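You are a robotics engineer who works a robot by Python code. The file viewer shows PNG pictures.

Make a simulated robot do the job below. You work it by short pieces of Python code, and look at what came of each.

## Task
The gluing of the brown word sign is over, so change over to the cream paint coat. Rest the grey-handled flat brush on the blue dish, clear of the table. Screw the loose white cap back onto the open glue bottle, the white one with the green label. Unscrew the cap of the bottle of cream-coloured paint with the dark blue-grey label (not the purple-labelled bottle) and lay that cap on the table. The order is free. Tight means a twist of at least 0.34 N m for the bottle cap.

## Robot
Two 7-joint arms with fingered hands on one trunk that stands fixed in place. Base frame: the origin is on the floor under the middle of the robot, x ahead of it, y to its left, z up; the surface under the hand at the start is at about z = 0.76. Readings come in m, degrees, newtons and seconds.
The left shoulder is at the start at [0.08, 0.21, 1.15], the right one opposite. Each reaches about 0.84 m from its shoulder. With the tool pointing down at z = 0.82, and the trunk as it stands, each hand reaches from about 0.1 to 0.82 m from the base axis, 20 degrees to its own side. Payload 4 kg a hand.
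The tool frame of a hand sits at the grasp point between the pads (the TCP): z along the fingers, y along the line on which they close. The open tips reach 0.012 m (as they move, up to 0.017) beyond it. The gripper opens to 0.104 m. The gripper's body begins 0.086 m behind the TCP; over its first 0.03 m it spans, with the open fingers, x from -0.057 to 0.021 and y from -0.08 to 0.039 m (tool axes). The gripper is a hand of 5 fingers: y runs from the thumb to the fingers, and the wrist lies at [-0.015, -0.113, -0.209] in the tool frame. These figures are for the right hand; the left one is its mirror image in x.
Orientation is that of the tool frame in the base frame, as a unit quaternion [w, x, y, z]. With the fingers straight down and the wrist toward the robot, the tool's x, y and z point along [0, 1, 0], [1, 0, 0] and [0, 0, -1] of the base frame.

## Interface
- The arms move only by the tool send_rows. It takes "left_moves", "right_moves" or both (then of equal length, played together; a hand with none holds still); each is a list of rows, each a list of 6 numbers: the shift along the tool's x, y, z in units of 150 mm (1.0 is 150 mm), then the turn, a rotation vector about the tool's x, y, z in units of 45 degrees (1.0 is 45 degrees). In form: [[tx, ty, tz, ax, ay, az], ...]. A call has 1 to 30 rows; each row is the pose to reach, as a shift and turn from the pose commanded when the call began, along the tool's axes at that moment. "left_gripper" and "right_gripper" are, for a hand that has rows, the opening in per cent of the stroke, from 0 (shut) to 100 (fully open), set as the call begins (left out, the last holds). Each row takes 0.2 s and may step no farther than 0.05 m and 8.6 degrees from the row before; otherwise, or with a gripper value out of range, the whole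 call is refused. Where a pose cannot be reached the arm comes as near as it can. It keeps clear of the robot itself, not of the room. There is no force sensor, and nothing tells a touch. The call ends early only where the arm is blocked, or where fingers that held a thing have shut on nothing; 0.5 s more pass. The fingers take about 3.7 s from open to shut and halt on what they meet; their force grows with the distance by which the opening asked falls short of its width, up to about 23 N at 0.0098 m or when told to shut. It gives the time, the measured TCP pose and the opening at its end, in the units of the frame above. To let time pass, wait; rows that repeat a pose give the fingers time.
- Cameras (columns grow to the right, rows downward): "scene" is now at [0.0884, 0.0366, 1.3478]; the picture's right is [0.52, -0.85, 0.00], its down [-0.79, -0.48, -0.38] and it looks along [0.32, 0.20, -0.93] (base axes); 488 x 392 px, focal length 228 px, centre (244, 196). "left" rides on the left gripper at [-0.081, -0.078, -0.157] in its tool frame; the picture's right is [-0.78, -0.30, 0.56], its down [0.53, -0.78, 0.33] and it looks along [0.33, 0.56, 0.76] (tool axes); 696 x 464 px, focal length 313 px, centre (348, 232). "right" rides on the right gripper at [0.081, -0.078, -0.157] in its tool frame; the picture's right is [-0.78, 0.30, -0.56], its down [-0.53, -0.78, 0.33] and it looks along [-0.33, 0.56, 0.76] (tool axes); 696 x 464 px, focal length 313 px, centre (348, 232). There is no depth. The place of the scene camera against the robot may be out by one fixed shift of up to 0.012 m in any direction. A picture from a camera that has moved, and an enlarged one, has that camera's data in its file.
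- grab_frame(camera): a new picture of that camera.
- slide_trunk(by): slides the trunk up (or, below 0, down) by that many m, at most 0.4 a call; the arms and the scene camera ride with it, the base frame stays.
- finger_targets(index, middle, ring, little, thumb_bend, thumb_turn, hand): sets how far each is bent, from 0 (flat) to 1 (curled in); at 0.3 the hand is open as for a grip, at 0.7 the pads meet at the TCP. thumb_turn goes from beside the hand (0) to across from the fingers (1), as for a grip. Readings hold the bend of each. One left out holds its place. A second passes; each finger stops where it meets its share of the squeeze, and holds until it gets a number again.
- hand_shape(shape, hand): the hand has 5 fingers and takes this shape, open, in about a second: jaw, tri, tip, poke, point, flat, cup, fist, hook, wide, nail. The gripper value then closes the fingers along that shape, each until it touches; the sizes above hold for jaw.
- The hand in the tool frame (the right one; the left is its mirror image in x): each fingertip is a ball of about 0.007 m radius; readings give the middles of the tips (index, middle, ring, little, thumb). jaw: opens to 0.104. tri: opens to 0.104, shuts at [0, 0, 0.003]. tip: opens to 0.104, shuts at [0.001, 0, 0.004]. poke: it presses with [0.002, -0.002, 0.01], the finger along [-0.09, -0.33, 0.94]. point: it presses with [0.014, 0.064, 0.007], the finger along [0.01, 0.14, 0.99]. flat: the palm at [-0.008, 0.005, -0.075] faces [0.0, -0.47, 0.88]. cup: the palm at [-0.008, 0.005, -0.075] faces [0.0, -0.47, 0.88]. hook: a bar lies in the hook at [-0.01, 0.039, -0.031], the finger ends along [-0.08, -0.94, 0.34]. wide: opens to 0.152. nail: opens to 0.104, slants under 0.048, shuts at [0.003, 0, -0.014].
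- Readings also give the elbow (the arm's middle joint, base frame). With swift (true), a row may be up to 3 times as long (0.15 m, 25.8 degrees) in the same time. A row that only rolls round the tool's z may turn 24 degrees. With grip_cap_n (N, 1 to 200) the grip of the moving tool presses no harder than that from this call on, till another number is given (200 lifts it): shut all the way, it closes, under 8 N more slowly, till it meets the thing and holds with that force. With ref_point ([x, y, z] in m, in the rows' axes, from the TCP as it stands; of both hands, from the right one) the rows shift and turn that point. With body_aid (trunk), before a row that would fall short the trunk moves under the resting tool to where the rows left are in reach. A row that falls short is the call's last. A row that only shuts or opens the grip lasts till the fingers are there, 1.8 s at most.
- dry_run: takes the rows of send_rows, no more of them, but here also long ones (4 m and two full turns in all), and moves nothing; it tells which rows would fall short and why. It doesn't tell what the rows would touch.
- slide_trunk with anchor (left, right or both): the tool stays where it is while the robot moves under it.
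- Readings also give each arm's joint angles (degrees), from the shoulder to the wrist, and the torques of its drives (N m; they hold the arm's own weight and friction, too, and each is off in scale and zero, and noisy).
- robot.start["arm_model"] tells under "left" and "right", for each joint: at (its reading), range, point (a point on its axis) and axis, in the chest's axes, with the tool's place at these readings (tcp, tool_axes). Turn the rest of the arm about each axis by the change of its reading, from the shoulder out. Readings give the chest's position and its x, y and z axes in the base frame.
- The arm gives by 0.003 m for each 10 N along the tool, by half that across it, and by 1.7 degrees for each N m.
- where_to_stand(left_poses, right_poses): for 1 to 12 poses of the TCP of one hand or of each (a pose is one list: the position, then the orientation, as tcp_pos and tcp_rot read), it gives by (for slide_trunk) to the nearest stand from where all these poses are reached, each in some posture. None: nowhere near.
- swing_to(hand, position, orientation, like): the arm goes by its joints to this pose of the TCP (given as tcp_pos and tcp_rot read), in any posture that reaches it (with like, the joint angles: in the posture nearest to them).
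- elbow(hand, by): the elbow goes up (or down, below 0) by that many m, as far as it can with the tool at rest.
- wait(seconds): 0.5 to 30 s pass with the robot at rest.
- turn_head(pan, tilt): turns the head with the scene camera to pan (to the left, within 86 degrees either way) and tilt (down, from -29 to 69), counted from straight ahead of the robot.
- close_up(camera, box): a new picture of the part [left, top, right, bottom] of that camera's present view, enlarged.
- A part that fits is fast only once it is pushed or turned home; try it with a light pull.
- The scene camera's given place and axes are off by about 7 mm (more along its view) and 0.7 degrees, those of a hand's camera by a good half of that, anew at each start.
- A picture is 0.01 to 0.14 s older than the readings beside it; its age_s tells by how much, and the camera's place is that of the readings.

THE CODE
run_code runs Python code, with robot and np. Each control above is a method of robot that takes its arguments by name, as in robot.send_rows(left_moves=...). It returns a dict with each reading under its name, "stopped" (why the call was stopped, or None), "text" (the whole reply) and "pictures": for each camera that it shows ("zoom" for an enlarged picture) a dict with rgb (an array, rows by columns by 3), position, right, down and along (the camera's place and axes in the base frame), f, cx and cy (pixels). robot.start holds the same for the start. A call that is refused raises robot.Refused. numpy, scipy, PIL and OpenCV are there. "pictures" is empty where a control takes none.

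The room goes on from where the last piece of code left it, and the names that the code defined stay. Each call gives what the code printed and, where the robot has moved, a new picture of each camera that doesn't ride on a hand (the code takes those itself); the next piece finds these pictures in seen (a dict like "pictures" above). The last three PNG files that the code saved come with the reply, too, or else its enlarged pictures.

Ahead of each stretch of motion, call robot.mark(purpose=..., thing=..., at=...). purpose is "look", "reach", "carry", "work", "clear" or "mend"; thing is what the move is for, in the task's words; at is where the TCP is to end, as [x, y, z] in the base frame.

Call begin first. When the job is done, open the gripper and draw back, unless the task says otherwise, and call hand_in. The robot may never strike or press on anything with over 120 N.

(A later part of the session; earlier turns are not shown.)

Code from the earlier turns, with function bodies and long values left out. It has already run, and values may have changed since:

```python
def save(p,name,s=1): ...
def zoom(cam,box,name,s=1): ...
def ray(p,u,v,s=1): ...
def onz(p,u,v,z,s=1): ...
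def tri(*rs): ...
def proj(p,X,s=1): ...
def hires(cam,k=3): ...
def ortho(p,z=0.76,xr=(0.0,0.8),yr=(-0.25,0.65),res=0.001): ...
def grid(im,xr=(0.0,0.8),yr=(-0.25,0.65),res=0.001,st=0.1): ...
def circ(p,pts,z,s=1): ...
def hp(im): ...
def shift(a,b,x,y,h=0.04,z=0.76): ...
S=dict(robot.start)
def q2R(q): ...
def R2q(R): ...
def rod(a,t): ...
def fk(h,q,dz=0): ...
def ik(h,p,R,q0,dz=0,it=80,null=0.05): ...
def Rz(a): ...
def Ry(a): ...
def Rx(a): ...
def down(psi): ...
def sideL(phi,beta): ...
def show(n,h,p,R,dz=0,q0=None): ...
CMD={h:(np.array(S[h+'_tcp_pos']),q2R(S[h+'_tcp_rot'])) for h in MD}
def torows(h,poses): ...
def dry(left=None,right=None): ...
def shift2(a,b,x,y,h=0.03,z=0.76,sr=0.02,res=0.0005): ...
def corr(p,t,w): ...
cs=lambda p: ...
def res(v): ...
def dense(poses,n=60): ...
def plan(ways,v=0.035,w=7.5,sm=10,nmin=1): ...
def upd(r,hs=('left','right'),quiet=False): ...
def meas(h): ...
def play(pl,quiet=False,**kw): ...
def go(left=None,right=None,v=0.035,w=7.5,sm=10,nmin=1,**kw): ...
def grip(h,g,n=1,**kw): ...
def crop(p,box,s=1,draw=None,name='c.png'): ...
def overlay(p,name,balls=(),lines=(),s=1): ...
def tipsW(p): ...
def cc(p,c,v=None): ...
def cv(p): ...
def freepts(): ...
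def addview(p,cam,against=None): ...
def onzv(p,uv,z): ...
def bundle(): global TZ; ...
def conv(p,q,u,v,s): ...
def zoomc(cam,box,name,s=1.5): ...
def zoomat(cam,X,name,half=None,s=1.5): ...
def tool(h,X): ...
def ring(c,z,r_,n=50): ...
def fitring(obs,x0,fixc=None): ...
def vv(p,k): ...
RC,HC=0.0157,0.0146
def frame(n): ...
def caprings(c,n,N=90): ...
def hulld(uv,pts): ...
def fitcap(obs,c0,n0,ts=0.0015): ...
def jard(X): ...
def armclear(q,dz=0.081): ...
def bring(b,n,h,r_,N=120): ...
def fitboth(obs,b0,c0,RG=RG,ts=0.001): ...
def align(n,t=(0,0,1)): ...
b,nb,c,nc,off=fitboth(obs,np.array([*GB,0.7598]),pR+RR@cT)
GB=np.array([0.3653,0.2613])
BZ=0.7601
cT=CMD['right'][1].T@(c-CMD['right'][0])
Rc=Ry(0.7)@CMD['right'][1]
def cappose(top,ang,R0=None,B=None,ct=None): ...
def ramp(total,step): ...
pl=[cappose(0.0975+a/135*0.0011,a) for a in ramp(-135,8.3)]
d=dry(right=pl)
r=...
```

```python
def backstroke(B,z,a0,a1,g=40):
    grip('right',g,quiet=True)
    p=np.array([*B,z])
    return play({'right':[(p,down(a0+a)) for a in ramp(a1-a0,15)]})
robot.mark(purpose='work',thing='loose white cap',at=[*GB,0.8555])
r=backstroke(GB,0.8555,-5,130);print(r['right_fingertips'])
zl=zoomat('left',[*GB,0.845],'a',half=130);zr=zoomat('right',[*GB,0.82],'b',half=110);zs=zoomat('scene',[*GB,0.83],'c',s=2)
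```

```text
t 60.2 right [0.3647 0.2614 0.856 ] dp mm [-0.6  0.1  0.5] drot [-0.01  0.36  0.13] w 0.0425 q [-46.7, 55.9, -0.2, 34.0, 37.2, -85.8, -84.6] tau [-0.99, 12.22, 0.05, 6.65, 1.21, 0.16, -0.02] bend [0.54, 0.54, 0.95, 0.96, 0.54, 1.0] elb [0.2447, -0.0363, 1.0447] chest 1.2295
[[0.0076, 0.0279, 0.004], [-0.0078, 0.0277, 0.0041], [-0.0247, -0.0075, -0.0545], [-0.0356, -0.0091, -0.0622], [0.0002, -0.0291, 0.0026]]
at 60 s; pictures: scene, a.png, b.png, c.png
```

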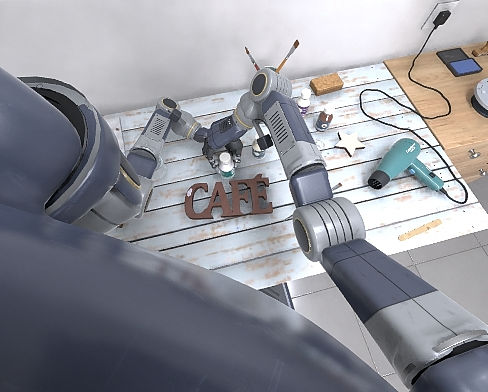

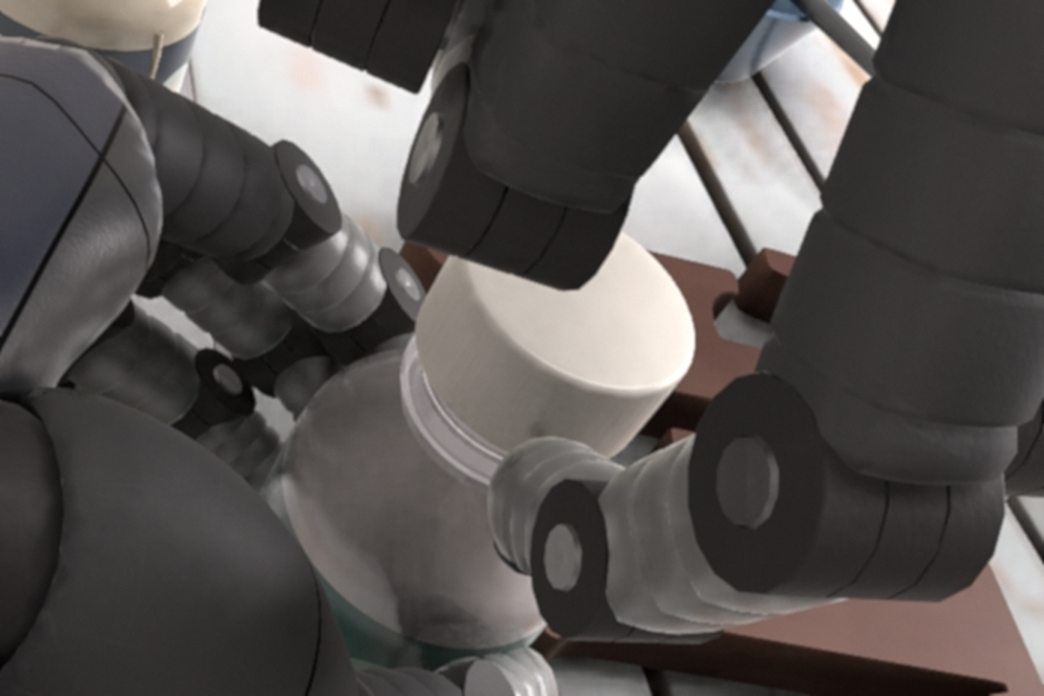

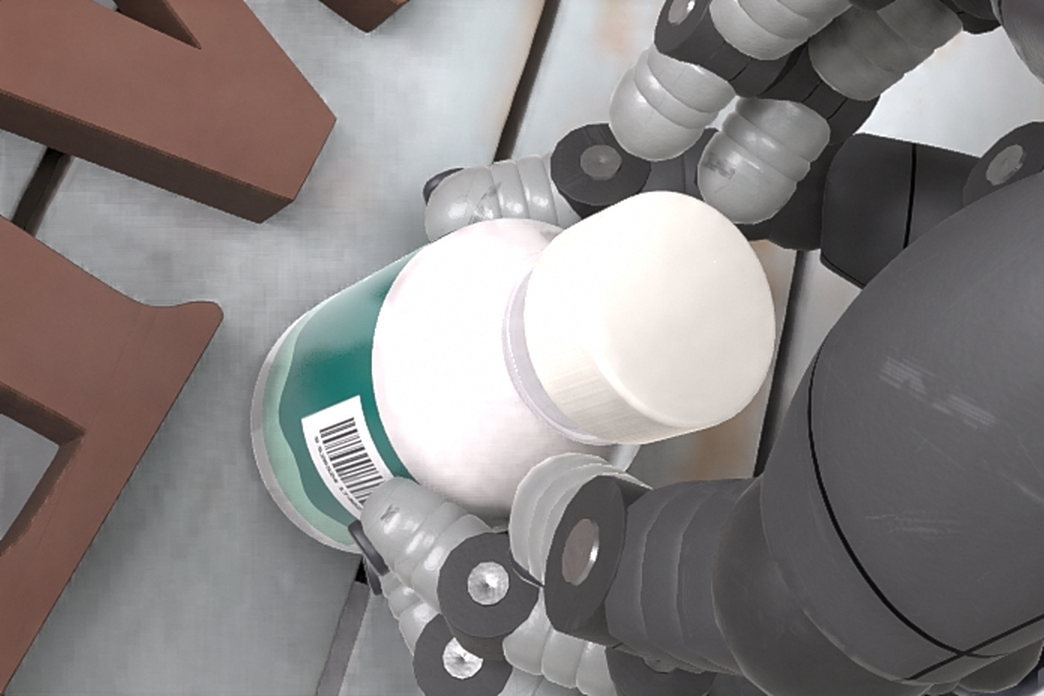

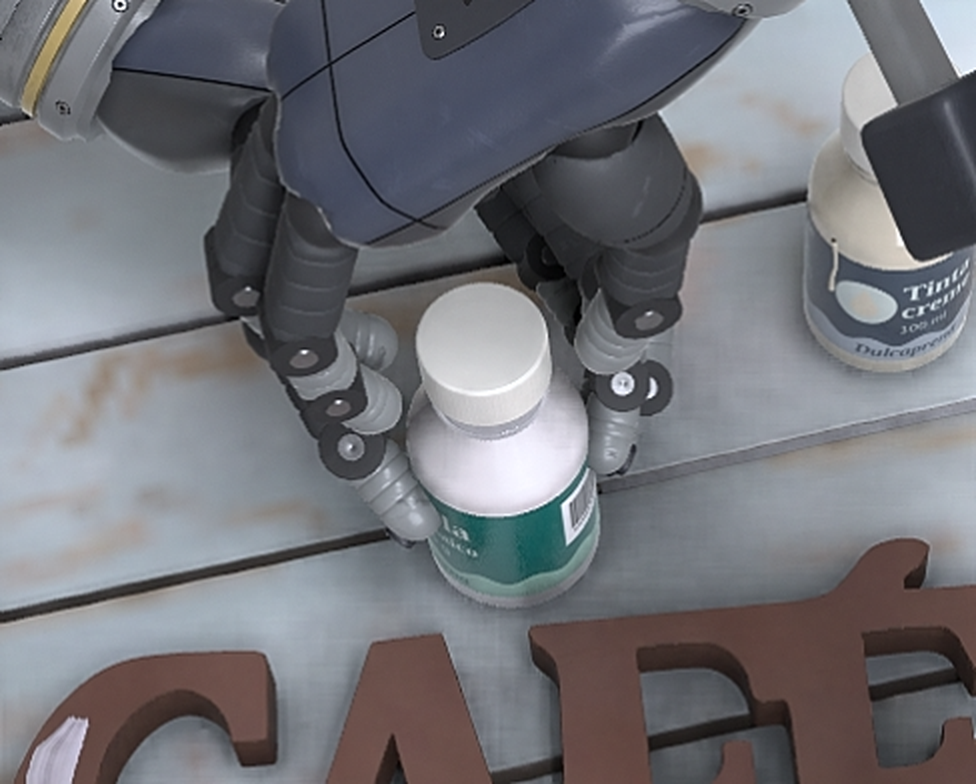

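```python
obs=[(zl,1.5,dict(collar=[(400,382),(415,427),(445,462),(485,484)],cap=[(414,330),(430,290),(450,260),(695,340),(680,293),(640,246),(660,407),(625,448),(432,385),(490,442)])),
 (zr,1.5,dict(collar=[(516,285),(501,340),(518,398),(565,438),(600,445)],base=[(250,420),(268,353),(275,500),(345,551)],label=[(417,251),(385,298),(372,360),(385,430),(412,477)],cap=[(668,191),(728,216),(776,325),(757,392),(710,427),(524,320),(538,260),(605,210),(545,390),(620,445)])),
 (zs,2,dict(base=[(437,570),(467,598),(511,611),(561,598),(593,563)],label=[(445,504),(475,516),(505,518),(550,506),(580,480)],collar=[(450,424),(490,440),(533,422)],cap=[(482,282),(416,338),(548,331),(552,373),(488,426),(438,298),(529,299),(534,409),(445,412)]))]
pR,RR=meas('right')
b,nb,c,nc,off=fitboth(obs,np.array([*GB,0.7598]),pR+RR@cT)
ZL1=zl
```

```text
rms 1.190599137506715 offs [ 0.  -0.4 -1.6  0.3  0.3  1.8  0.6 -0.1 -0.2 -0.8  0.6]
base [0.3653 0.2614 0.7602] lean deg [0.1004 0.2979] mouth [0.3655 0.2618 0.8518] 
cap [0.3651 0.262  0.8516] lean [-1.1554 -0.3865] in tool [-0.0007  0.0002  0.0044] cap top above base 0.09867805924623348 off axis [-0.0004  0.0001 -0.    ]
at 60 s; pictures: none, as the robot has not moved
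```

```python
GB=np.array([0.3654,0.2617])
def stroke(B,z0,a0,a1,pitch=0.003,step=10):
    return [(np.array([*B,z0+a/360*pitch]),down(a0+a)) for a in ramp(a1-a0,step)]
def rep(r): print(' R tips',r['right_fingertips'][:2],r['right_fingertips'][4],'\n L',r['left_joint torques'],r['left_width'],r['left_bend'],r['left_fingertips'])
def look(B):
    global zl,zr,zs
    zl=zoomat('left',[*B,0.845],'a',half=130);zr=zoomat('right',[*B,0.82],'b',half=110);zs=zoomat('scene',[*B,0.83],'c',s=2)
r=play({'right':[(np.array([*GB,0.8552]),down(130))]*3},right_gripper=0,grip_cap_n=15);rep(r)
r=play({'right':stroke(GB,0.8552,130,-8,step=8.4)});rep(r)
look(GB)
```

```text
t 62.1 right [0.3651 0.2605 0.855 ] dp mm [-0.3 -1.2 -0.2] drot [-0.01  0.36 -0.23] w 0.0259 q [-46.7, 55.9, -0.2, 33.8, 37.2, -85.6, -84.5] tau [-1.2, 12.38, -0.24, 6.7, 1.14, 0.2, 0.02] bend [0.61, 0.6, 1.0, 1.0, 0.6, 1.0] elb [0.2447, -0.0363, 1.0447] chest 1.2295
 R tips [[0.0084, 0.0173, 0.0041], [-0.0101, 0.0205, 0.0039]] [-0.0001, -0.0213, 0.0031] 
 L [-0.07, 6.02, 2.49, 4.84, 0.93, -0.4, -0.25] 0.0348 [0.58, 0.57, 0.59, 0.46, 0.55, 1.0] [[-0.0049, 0.0227, 0.0041], [0.0104, 0.0242, 0.0041], [0.0271, 0.0214, -0.0001], [0.0419, 0.0398, -0.0125], [0.0006, -0.029, 0.0022]]
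t 66.1 right [0.3651 0.2613 0.8545] dp mm [-0.3 -0.4  0.5] drot [ 0.32 -0.02  0.05] w 0.0236 q [-73.2, 46.5, 6.5, 50.4, -40.5, -86.7, 75.2] tau [-1.45, 11.33, -2.04, 6.33, -1.52, -0.02, 0.02] bend [0.61, 0.61, 1.0, 1.0, 0.61, 1.0] elb [0.1364, -0.0139, 1.0113] chest 1.2307
 R tips [[0.0071, 0.0184, 0.004], [-0.0101, 0.0195, 0.0037]] [-0.0001, -0.0213, 0.0031] 
 L [0.59, 5.68, 2.59, 4.45, 0.81, -0.16, -0.3] 0.0348 [0.58, 0.57, 0.59, 0.46, 0.55, 1.0] [[-0.0049, 0.0227, 0.0041], [0.0104, 0.0242, 0.0041], [0.0271, 0.0214, -0.0001], [0.0419, 0.0398, -0.0125], [0.0006, -0.029, 0.0022]]
at 66 s; pictures: scene, a.png, b.png, c.png
```

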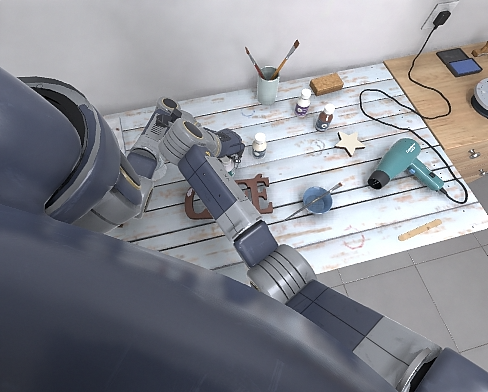

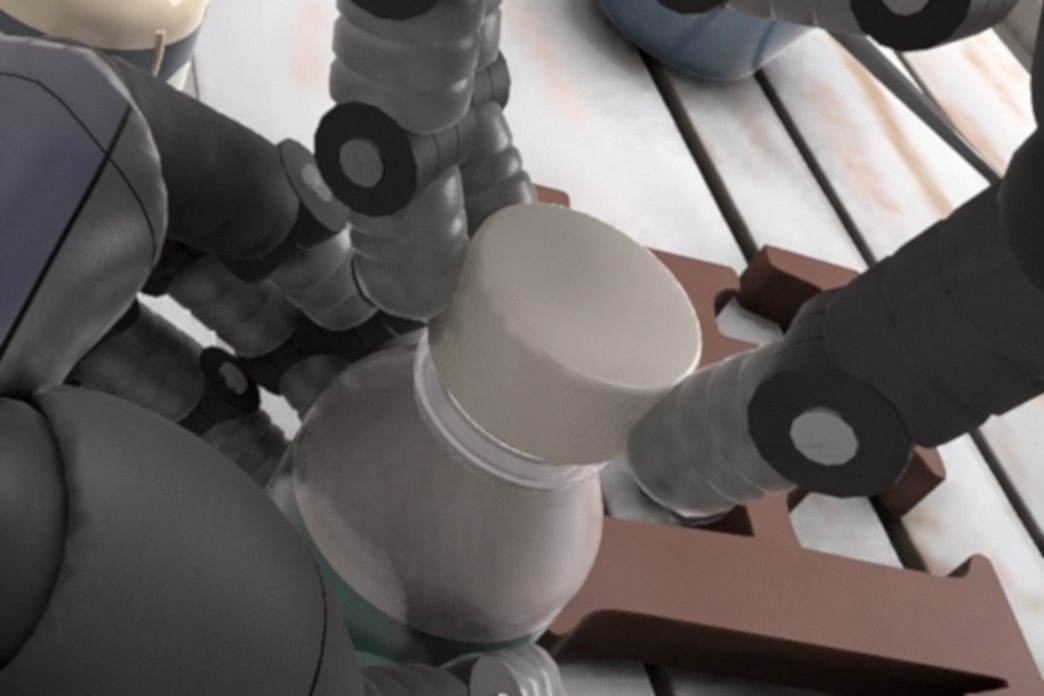

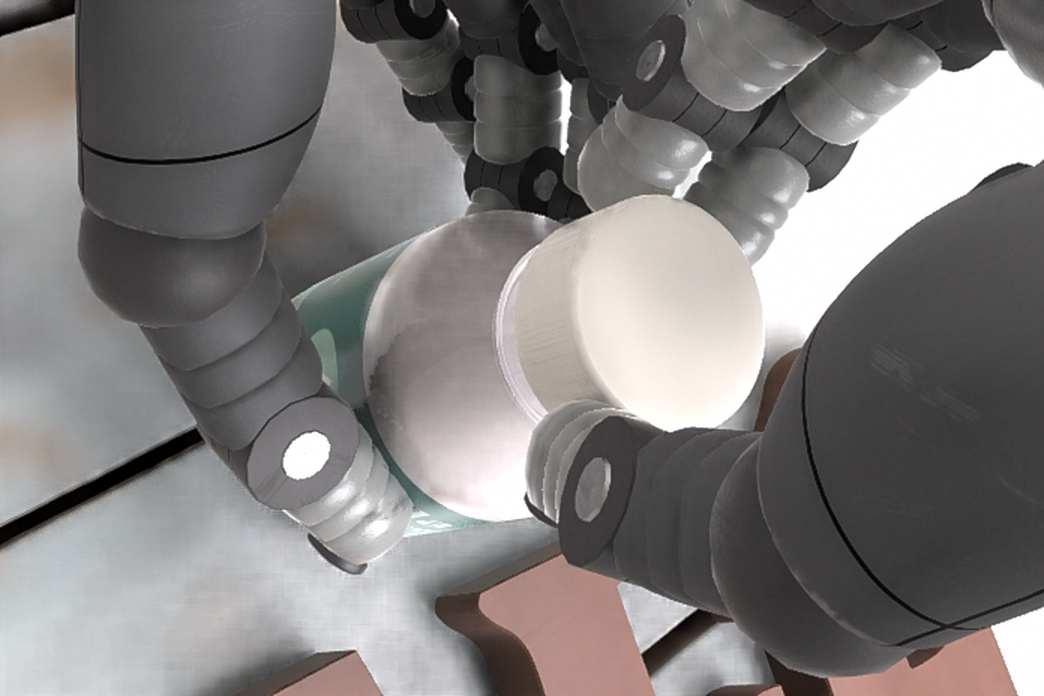

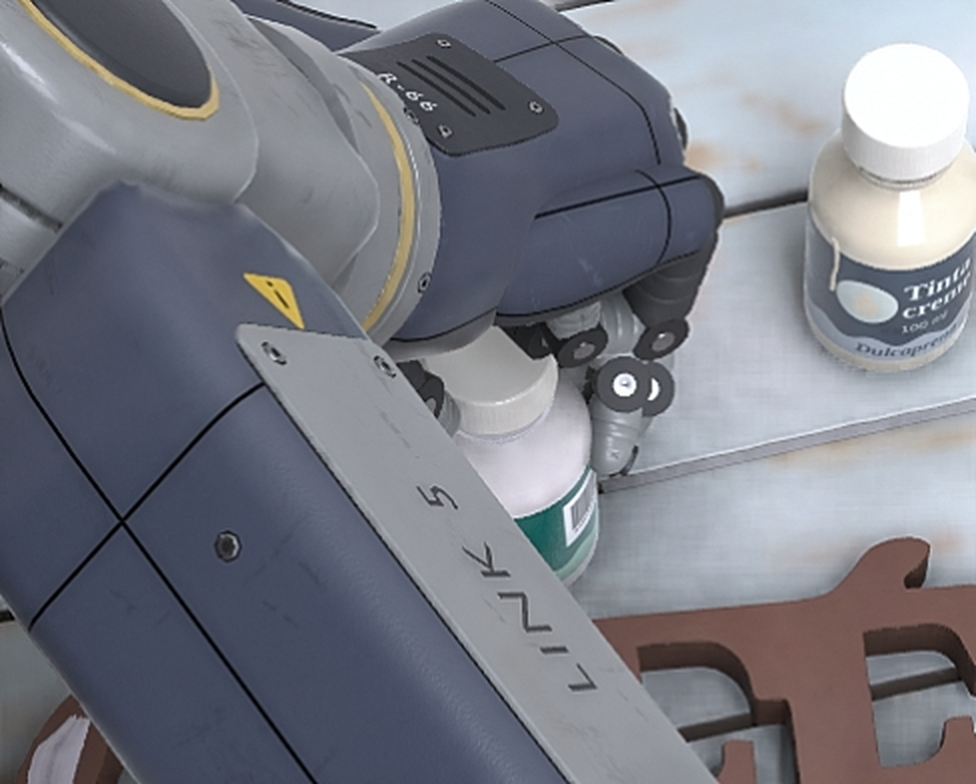

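```python
GB=np.array([0.3656,0.2617])
r=backstroke(GB,0.8540,-8,130)
r=grip('right',0,3,grip_cap_n=200);rep(r)
ang=130;z=0.8540
while ang>-7:
    r=play({'right':stroke(GB,z,ang,ang-34.5,step=8.4)});ang-=34.5;z=CMD['right'][0][2];rep(r)
    if abs(S['right_joint torques'][6])>0.15: break
print(ang);look(GB)
```

```text
t 70.3 right [0.3657 0.2608 0.8551] dp mm [ 0.1 -0.9  1.1] drot [0.22 0.08 0.35] w 0.0415 q [-46.5, 56.0, -0.6, 33.8, 37.5, -85.6, -85.1] tau [-1.08, 12.41, 0.04, 6.18, 1.23, 0.15, -0.04] bend [0.54, 0.54, 0.95, 0.96, 0.54, 1.0] elb [0.2438, -0.0364, 1.044] chest 1.2305
t 72.2 right [0.3656 0.2608 0.8549] dp mm [ 0.  -0.9  0.9] drot [0.22 0.08 0.13] w 0.0235 q [-46.5, 55.9, -0.6, 33.8, 37.5, -85.6, -84.9] tau [-1.42, 12.32, -0.19, 6.42, 1.25, 0.21, -0.01] bend [0.61, 0.6, 1.0, 1.0, 0.61, 1.0] elb [0.2434, -0.0391, 1.0445] chest 1.231
 R tips [[0.0096, 0.019, 0.0039], [-0.0099, 0.0203, 0.004]] [0.0003, -0.0189, 0.0031] 
 L [-0.33, 6.11, 2.57, 4.59, 1.03, -0.35, -0.14] 0.0348 [0.58, 0.57, 0.59, 0.46, 0.55, 1.0] [[-0.0049, 0.0227, 0.0041], [0.0104, 0.0242, 0.0041], [0.0271, 0.0214, -0.0001], [0.0419, 0.0398, -0.0125], [0.0006, -0.029, 0.0022]]
t 73.8 right [0.3657 0.2596 0.8541] dp mm [ 0.1 -2.1  0.4] drot [ 0.58 -0.09  0.  ] w 0.0234 q [-51.1, 40.7, 3.9, 59.7, 25.1, -74.8, -49.2] tau [-0.05, 11.23, -0.52, 6.73, 0.45, 0.84, -0.1] bend [0.61, 0.6, 1.0, 1.0, 0.62, 1.0] elb [0.1912, -0.0686, 0.9914] chest 1.2311
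 R tips [[0.008, 0.019, 0.0044], [-0.0082, 0.0199, 0.0041]] [-0.0015, -0.0185, 0.0025] 
 L [0.05, 5.79, 2.25, 4.57, 0.9, -0.54, -0.12] 0.0347 [0.58, 0.57, 0.59, 0.46, 0.55, 1.0] [[-0.0049, 0.0227, 0.0041], [0.0104, 0.0242, 0.0041], [0.0271, 0.0214, -0.0001], [0.0419, 0.0398, -0.0125], [0.0006, -0.029, 0.0022]]
t 75.4 right [0.3658 0.2601 0.854 ] dp mm [ 0.2 -1.6  0.6] drot [ 0.11 -0.03  0.15] w 0.0234 q [-59.0, 33.8, 4.3, 70.5, 1.7, -67.3, -6.7] tau [0.06, 9.95, -0.64, 7.62, -0.95, 1.04, -0.04] bend [0.61, 0.6, 1.0, 1.0, 0.62, 1.0] elb [0.158, -0.0811, 0.9683] chest 1.2312
 R tips [[0.008, 0.019, 0.0044], [-0.0082, 0.0199, 0.0041]] [0.0001, -0.0183, 0.0031] 
 L [0.25, 6.48, 2.91, 4.74, 0.74, -0.67, -0.25] 0.035 [0.58, 0.58, 0.6, 0.46, 0.55, 1.0] [[-0.0049, 0.0227, 0.0041], [0.0111, 0.0231, 0.0028], [0.0286, 0.0204, 0.0008], [0.0419, 0.0398, -0.0125], [0.0006, -0.029, 0.0022]]
t 76.9 right [0.3659 0.2617 0.8533] dp mm [0.3 0.  0.2] drot [ 0.26 -0.02  0.32] w 0.0234 q [-67.8, 35.9, 4.8, 67.4, -24.7, -72.9, 37.4] tau [0.49, 9.77, -0.82, 7.51, -1.92, 0.54, -0.04] bend [0.61, 0.6, 1.0, 1.0, 0.61, 1.0] elb [0.1381, -0.0619, 0.9762] chest 1.2311
 R tips [[0.008, 0.019, 0.0044], [-0.0082, 0.0199, 0.0041]] [0.0001, -0.0183, 0.0031] 
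 L [0.72, 6.43, 2.79, 4.71, 0.67, -0.63, -0.29] 0.0349 [0.58, 0.58, 0.6, 0.46, 0.55, 1.0] [[-0.0049, 0.0227, 0.0041], [0.0111, 0.0231, 0.0028], [0.0286, 0.0204, 0.0008], [0.0419, 0.0398, -0.0125], [-0.001, -0.0296, 0.0032]]
t 78.6 right [0.3658 0.2617 0.853 ] dp mm [0.2 0.  0.1] drot [ 0.24 -0.1  -0.03] w 0.0234 q [-73.0, 46.5, 6.2, 50.0, -40.4, -86.7, 75.3] tau [0.28, 10.72, -1.56, 5.77, -2.06, -0.1, -0.02] bend [0.61, 0.6, 1.0, 1.0, 0.61, 1.0] elb [0.1367, -0.0139, 1.0087] chest 1.2306
 R tips [[0.008, 0.019, 0.0044], [-0.0082, 0.0199, 0.0041]] [0.0001, -0.0183, 0.0031] 
 L [0.38, 6.46, 2.72, 4.44, 0.59, -0.44, -0.28] 0.0349 [0.58, 0.58, 0.6, 0.46, 0.55, 1.0] [[-0.0049, 0.0227, 0.0041], [0.0114, 0.0238, 0.0022], [0.0286, 0.0204, 0.0008], [0.0419, 0.0398, -0.0125], [0.0, -0.028, 0.0027]]
-8.0
at 79 s; pictures: scene, a.png, b.png, c.png
```

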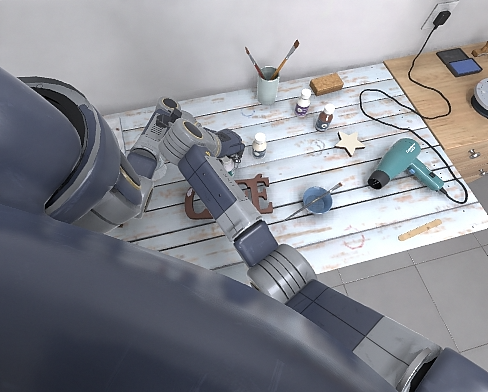

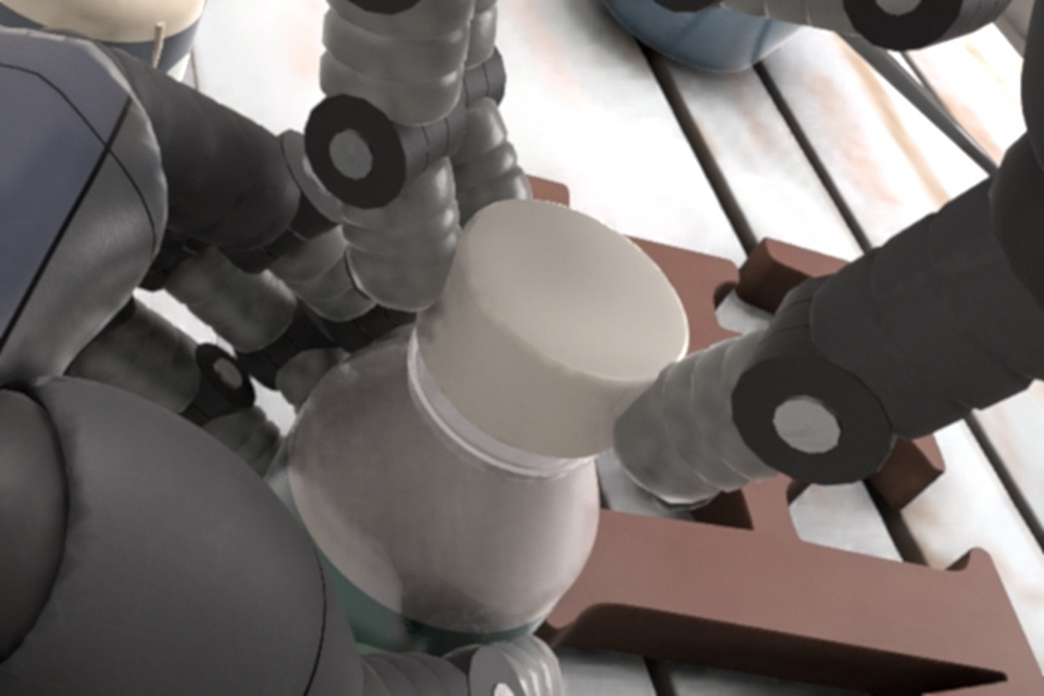

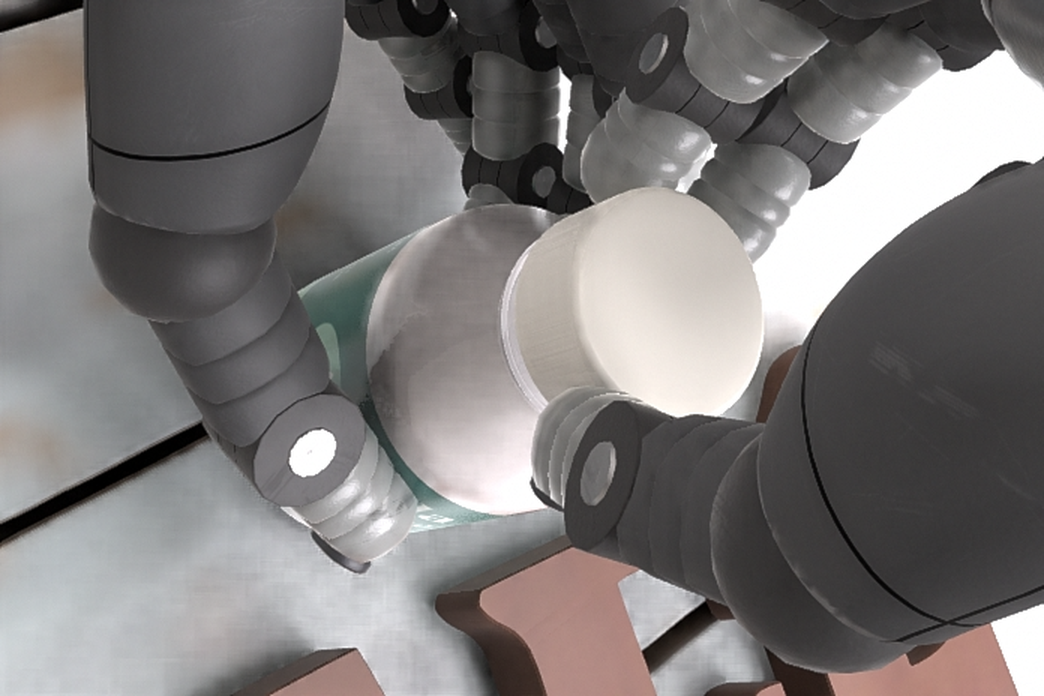

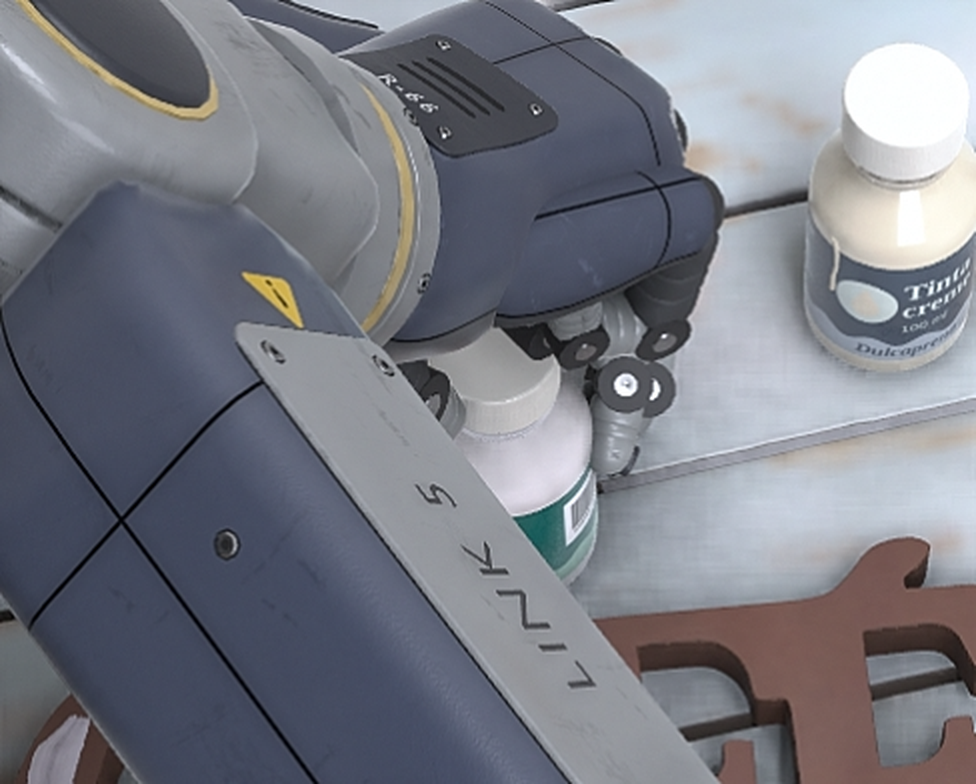

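```python
FREE=[([-41.9,57.9,-0.4,87.2,-25.8,-113.6,25.0],[-1.28,10.83,-1.6,3.92,-0.63,0.87,0.0]),([-42.3,45.5,0.1,89.3,-24.7,-104.2,29.4],[-1.13,10.36,-1.55,4.73,-0.74,0.78,-0.035]),([-58.1,-17.0,-18.3,114.1,-24.9,-65.9,33.1],[-0.92,1.46,-1.13,7.17,-0.6,0.85,-0.06]),([-59,-18.1,-15.1,106.9,-25,-57.4,34.9],[-1.26,2.28,-1.22,6.9,-0.7,0.69,0.08]),([-58.7,-17.6,-16,112.4,-24.1,-63.2,32.7],[-1.11,1.79,-1.2,7.21,-0.6,0.77,-0.04]),([-33,12.7,25.7,89.1,28.5,-85.1,-58.1],[-1.4,5.92,-1.47,6.92,0.91,0.54,0.07]),([-31.6,14.3,26.4,84.8,29.5,-85.6,-59.3],[-1.22,6.6,-1.53,6.61,1.06,0.39,0.03]),([-41,22.7,42.3,73.3,97.4,-96.4,-86.8],[-1.34,7.35,-1.9,5.88,1.69,0.25,0.02]),([-45.8,23.5,40.8,69.6,97.1,-90.7,-91.9],[-1.29,7.74,-2.04,6.34,1.68,0.14,0.04]),([-49.3,24.4,39.7,66.5,97.3,-86.6,-95.9],[-1.31,8.13,-2.09,6.39,1.68,0.12,0.03]),([-46.3,57.6,-0.6,38.9,37,-91,-80.9],[-1.17,12.03,0.09,6.75,1.19,0.28,0.04]),([-46.6,54.7,-0.6,38.6,37.2,-87.5,-83.1],[-1.49,11.88,-0.28,6.79,1.1,0.27,0.09]),([-46.7,55.9,-0.2,34,37.2,-85.8,-84.6],[-0.99,12.22,0.05,6.65,1.21,0.16,-0.02]),([-46.5,56.0,-0.6,33.8,37.5,-85.6,-85.1],[-1.08,12.41,0.04,6.18,1.23,0.15,-0.04])]
def greg(q):
    p,R,pts,axs=fk('right',q);g=np.array([0,0,9.81]);cols=[]
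    for X,k in [(p-0.1*R[:,2],7),(p-0.1*R[:,2]+0.1*R[:,0],7),(p-0.1*R[:,2]-0.1*R[:,1],7),(pts[6],6),(pts[5],5),(pts[4],4),(pts[3],3),(pts[2],2)]:
        t=np.cross(axs,X-pts)@g;t[k:]=0;cols.append(t)
    return np.c_[np.array(cols).T,np.eye(7)]
TS=np.array([0.22,0.25,0.18,0.22,0.07,0.06,0.04])
def gfit():
    global GP
    A=np.concatenate([greg(q)/TS[:,None] for q,t in FREE]);y=np.concatenate([np.array(t)/TS for q,t in FREE])
    GP=np.linalg.lstsq(A,y,rcond=None)[0];print('gfit rms',np.std(A@GP-y))
def wrench(q=None,tau=None):
    q=S['right_joint angles'] if q is None else q;tau=S['right_joint torques'] if tau is None else tau
    p,R,pts,axs=fk('right',q);p=p+R[:,2]*0.004+np.array([0.002,0.001,0])
    A=np.c_[np.cross(axs,p-pts),axs]/TS[:,None];y=(np.array(tau)-greg(q)@GP)/TS
    C=np.linalg.inv(A.T@A+np.diag(1/np.array([8,8,8,0.08,0.08,1.0])**2));w=C@A.T@y
    print(' hand applies F',w[:3].round(1),'Mz %.2f +- %.2f'%(w[5],np.sqrt(C[5,5])));return w
gfit();wrench()
wrench([-51.1,40.7,3.9,59.7,25.1,-74.8,-49.2],[-0.05,11.23,-0.52,6.73,0.45,0.84,-0.1]);wrench([-59.0,33.8,4.3,70.5,1.7,-67.3,-6.7],[0.06,9.95,-0.64,7.62,-0.95,1.04,-0.04]);wrench([-67.8,35.9,4.8,67.4,-24.7,-72.9,37.4],[0.49,9.77,-0.82,7.51,-1.92,0.54,-0.04])
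GB=np.array([0.3649,0.2621])
r=backstroke(GB,0.8529,-8,130);wrench();FREE.append((S['right_joint angles'],S['right_joint torques']))
look(GB)
```

```text
gfit rms 1.0619007714729507
 hand applies F [ 3.  -1.9 -0. ] Mz 0.02 +- 0.06
 hand applies F [ 1.7 -0.9 -0.2] Mz 0.10 +- 0.06
 hand applies F [ 2.  -2.2  0.4] Mz -0.17 +- 0.06
 hand applies F [ 2.7 -2.9  1.2] Mz -0.09 +- 0.06
t 82.8 right [0.365  0.2628 0.8522] dp mm [ 0.1  0.7 -0.7] drot [0.   0.   0.24] w 0.0417 q [-46.7, 56.2, -0.8, 33.4, 37.5, -85.4, -84.9] tau [-1.27, 12.39, -0.3, 6.23, 1.16, 0.15, -0.03] bend [0.54, 0.54, 0.95, 0.96, 0.55, 1.0] elb [0.2464, -0.0369, 1.0469] chest 1.2296
 hand applies F [-0.   0.2 -0.3] Mz 0.08 +- 0.06
at 83 s; pictures: scene, a.png, b.png, c.png
```

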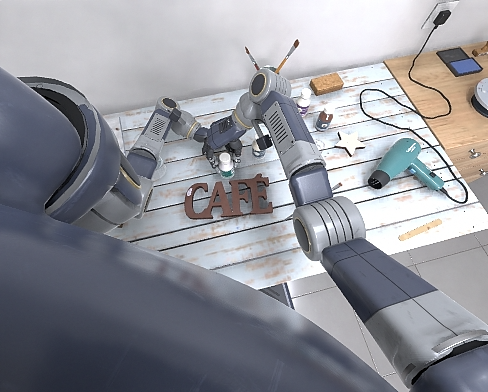

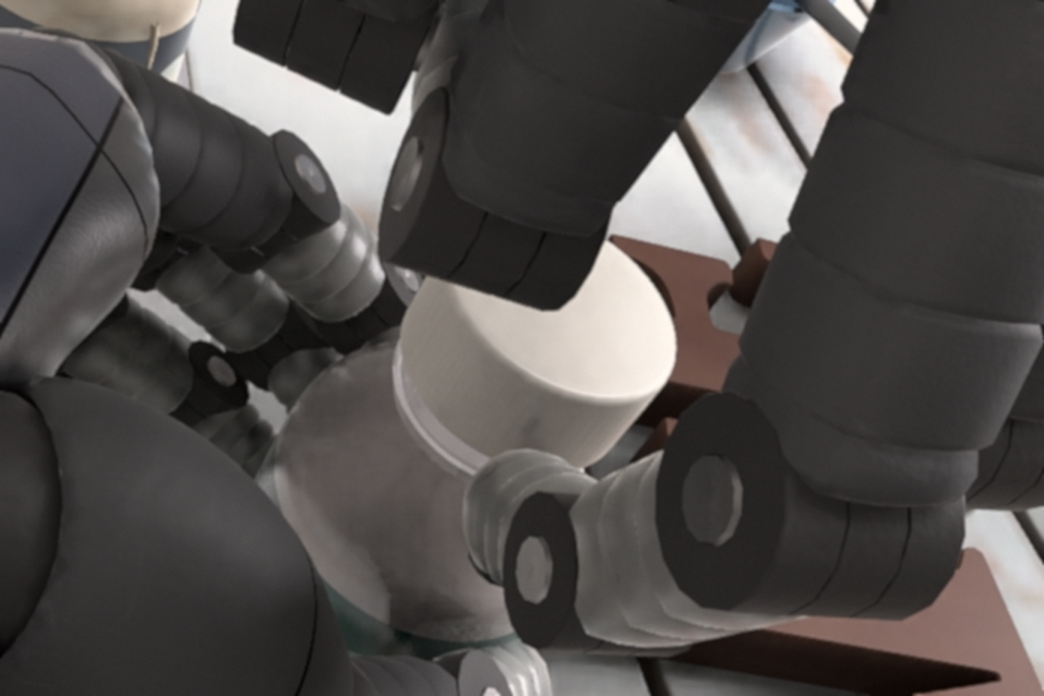

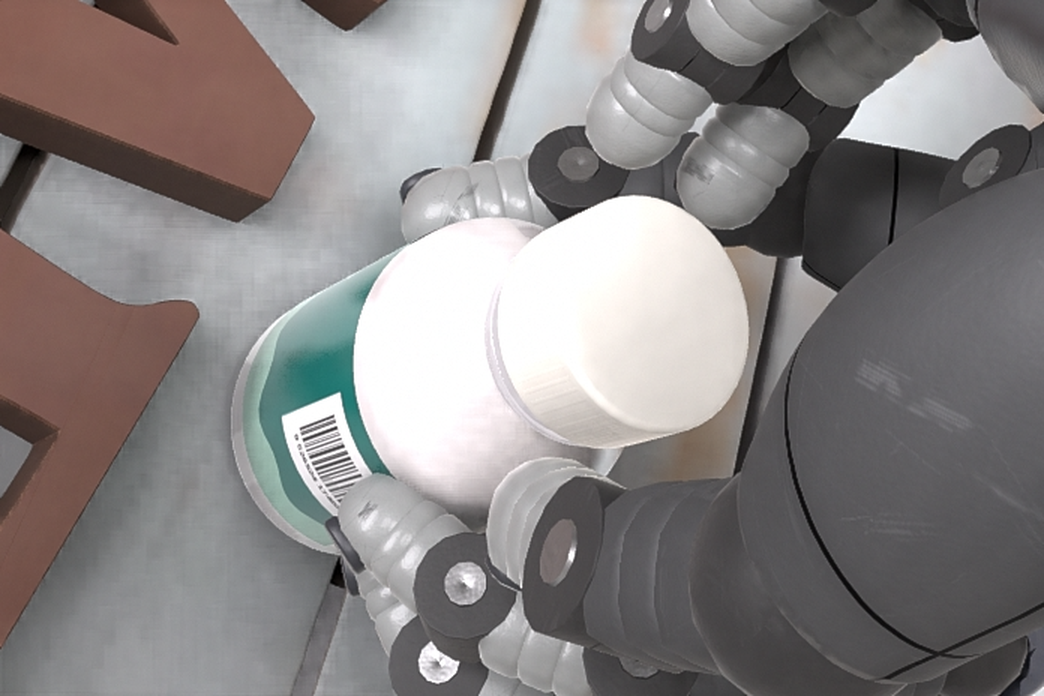

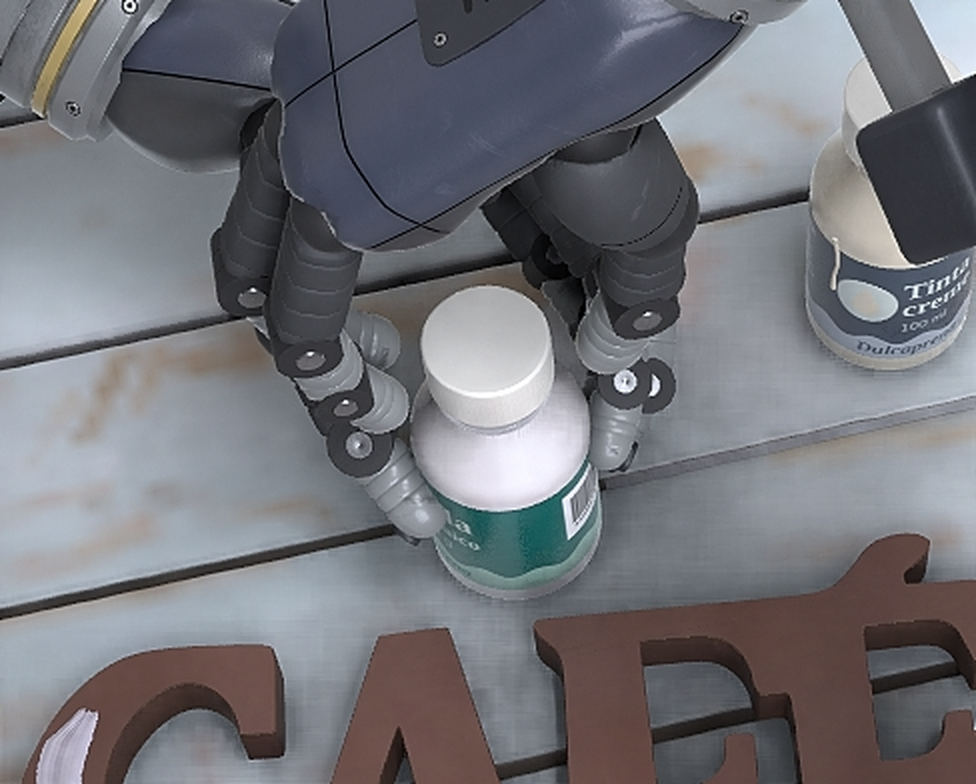

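```python
gfit()
GB=np.array([0.3652,0.2621])
r=play({'right':[(np.array([*GB,0.8527]),down(130))]*3},right_gripper=0,grip_cap_n=200);wrench()
ang=130;z=0.8527
while ang>0:
    r=play({'right':stroke(GB,z,ang,ang-27,step=7)});ang-=27;z=CMD['right'][0][2];rep(r)
    if wrench()[5]<-0.22: break
print(ang);look(GB)
```

```text
gfit rms 1.0616800251121918
t 84.7 right [0.365  0.2628 0.8521] dp mm [-0.2  0.7 -0.6] drot [0.   0.   0.13] w 0.0243 q [-46.7, 56.1, -0.8, 33.5, 37.4, -85.3, -84.7] tau [-1.68, 12.05, -0.21, 6.66, 1.29, 0.23, 0.03] bend [0.61, 0.6, 1.0, 1.0, 0.61, 1.0] elb [0.2459, -0.0345, 1.0462] chest 1.2296
 hand applies F [-0.6  0.8 -0.5] Mz -0.01 +- 0.06
t 86.2 right [0.3641 0.2622 0.8528] dp mm [-1.1  0.1  0.3] drot [-0.03  0.23  0.33] w 0.0242 q [-49.7, 43.7, 3.0, 54.8, 28.7, -77.6, -57.2] tau [0.02, 11.43, -0.31, 7.44, 0.69, 0.7, 0.02] bend [0.62, 0.59, 1.0, 1.0, 0.62, 1.0] elb [0.2047, -0.0619, 1.0017] chest 1.2299
 R tips [[0.0094, 0.0181, 0.0029], [-0.0082, 0.0211, 0.0035]] [-0.0006, -0.0193, 0.0033] 
 L [0.14, 5.96, 2.44, 4.57, 0.8, -0.51, -0.2] 0.0341 [0.59, 0.57, 0.59, 0.46, 0.55, 1.0] [[-0.0058, 0.0215, 0.0043], [0.0111, 0.0232, 0.0039], [0.0265, 0.0211, 0.0], [0.0419, 0.0398, -0.0125], [0.0002, -0.0285, 0.0033]]
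 hand applies F [ 1.1 -1.6  1. ] Mz -0.05 +- 0.06
t 87.6 right [0.3649 0.2622 0.8534] dp mm [-0.3  0.1  1.2] drot [0.37 0.19 0.56] w 0.0224 q [-54.7, 35.9, 3.7, 67.1, 14.1, -69.2, -26.5] tau [0.41, 10.07, -0.25, 7.68, -0.1, 0.92, 0.23] bend [0.62, 0.59, 1.0, 1.0, 0.62, 1.0] elb [0.1722, -0.0771, 0.9762] chest 1.2299
 R tips [[0.0094, 0.0181, 0.0029], [-0.0066, 0.0207, 0.0037]] [-0.0034, -0.0194, 0.003] 
 L [0.25, 6.32, 2.96, 4.68, 1.0, -0.37, -0.09] 0.0338 [0.58, 0.57, 0.59, 0.46, 0.57, 1.0] [[-0.0058, 0.0215, 0.0043], [0.0109, 0.0243, 0.004], [0.0265, 0.0211, 0.0], [0.0419, 0.0398, -0.0125], [0.0003, -0.028, 0.0027]]
 hand applies F [ 0.8 -2.8  1. ] Mz -0.37 +- 0.07
76
at 88 s; pictures: scene, a.png, b.png, c.png
```

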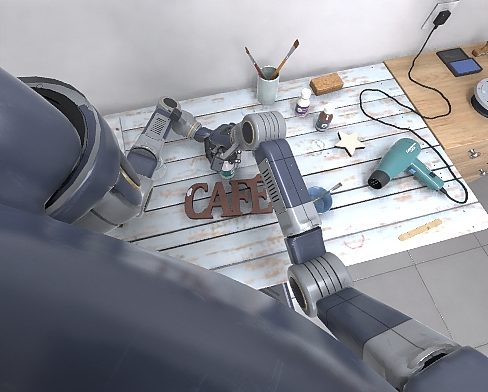

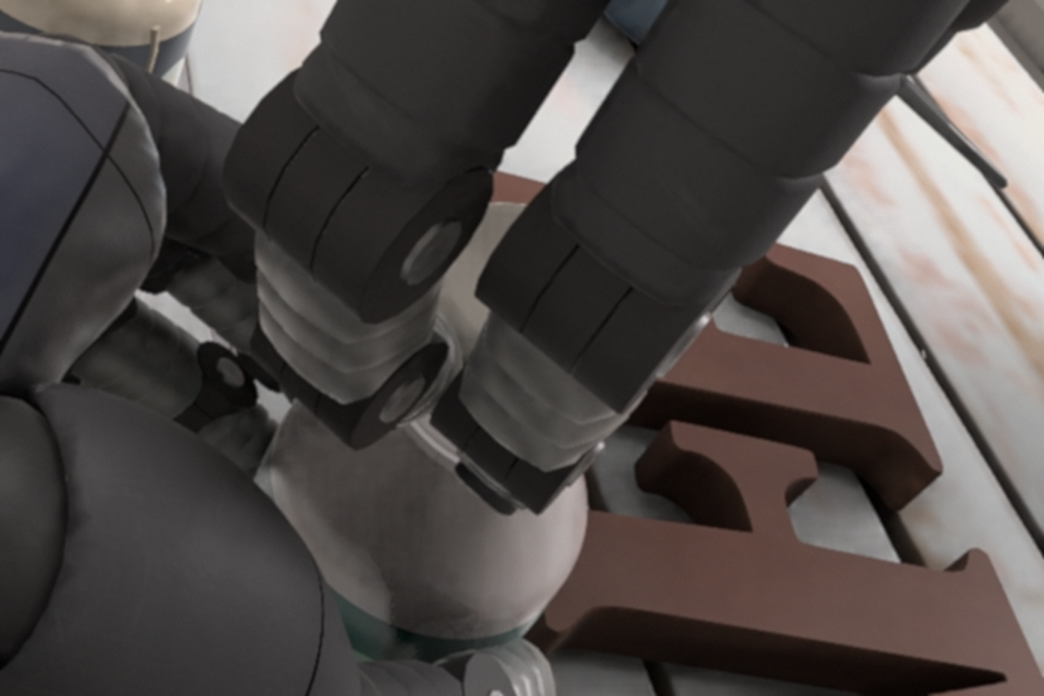

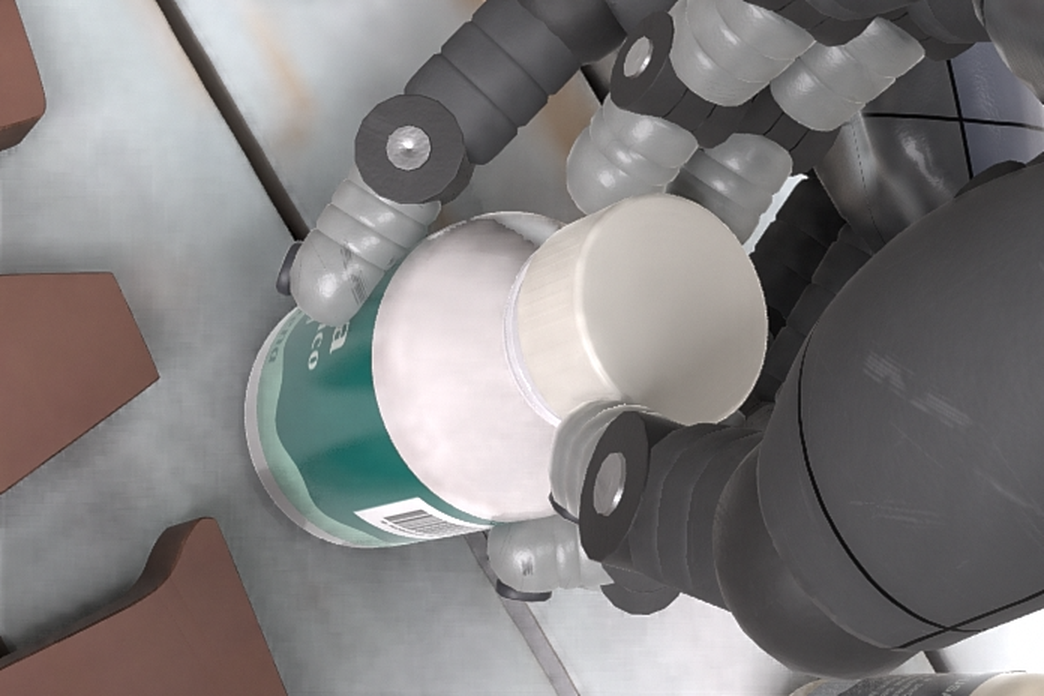

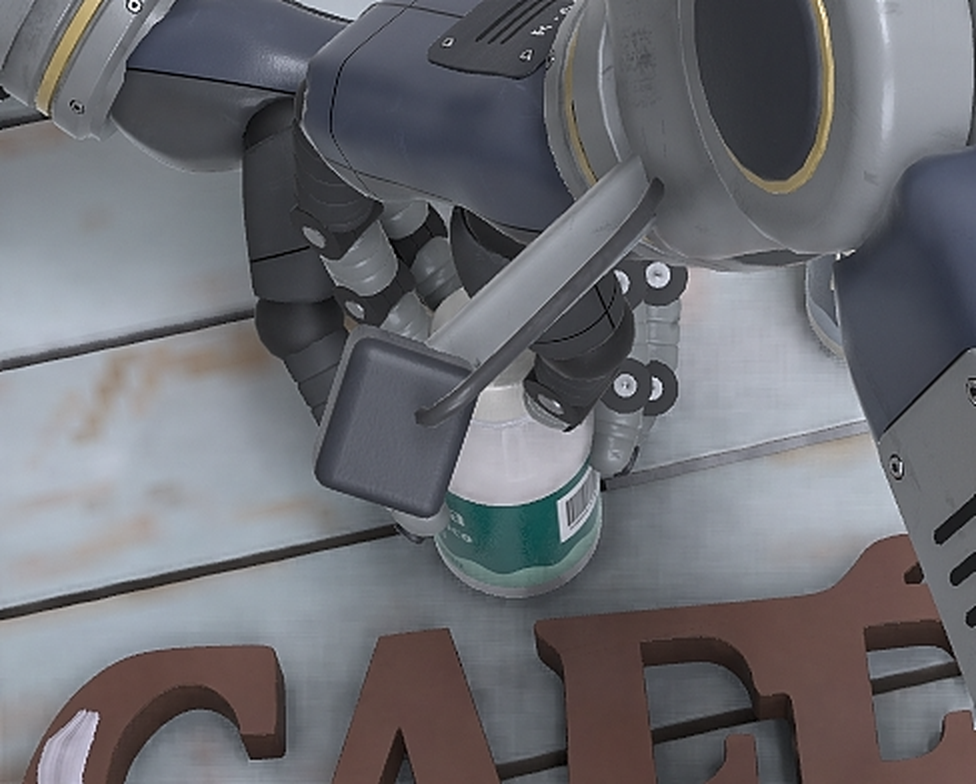

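```python
r=play({'right':stroke(GB,z,ang,ang-12,step=4)});ang-=12;z=CMD['right'][0][2];rep(r);wrench()
look(GB)
```

```text
t 89.0 right [0.3647 0.2622 0.8531] dp mm [-0.5  0.1  1. ] drot [ 0.2  -0.16  0.82] w 0.0224 q [-57.8, 33.9, 3.7, 70.1, 4.8, -67.1, -11.1] tau [-0.94, 8.53, -0.42, 6.5, -0.4, 0.42, 0.52] bend [0.62, 0.59, 1.0, 1.0, 0.62, 1.0] elb [0.1579, -0.0831, 0.9702] chest 1.23
 R tips [[0.0094, 0.0181, 0.0029], [-0.0087, 0.0209, 0.0033]] [-0.0016, -0.019, 0.0037] 
 L [1.34, 6.29, 3.92, 5.19, 1.04, 0.0, 0.01] 0.0334 [0.59, 0.57, 0.58, 0.46, 0.58, 1.0] [[-0.0061, 0.0209, 0.0041], [0.0109, 0.0243, 0.004], [0.0279, 0.0221, -0.0001], [0.0419, 0.0398, -0.0125], [0.0003, -0.028, 0.0027]]
 hand applies F [-1.3 -2.6 -1.2] Mz -0.76 +- 0.07
at 89 s; pictures: scene, a.png, b.png, c.png
```

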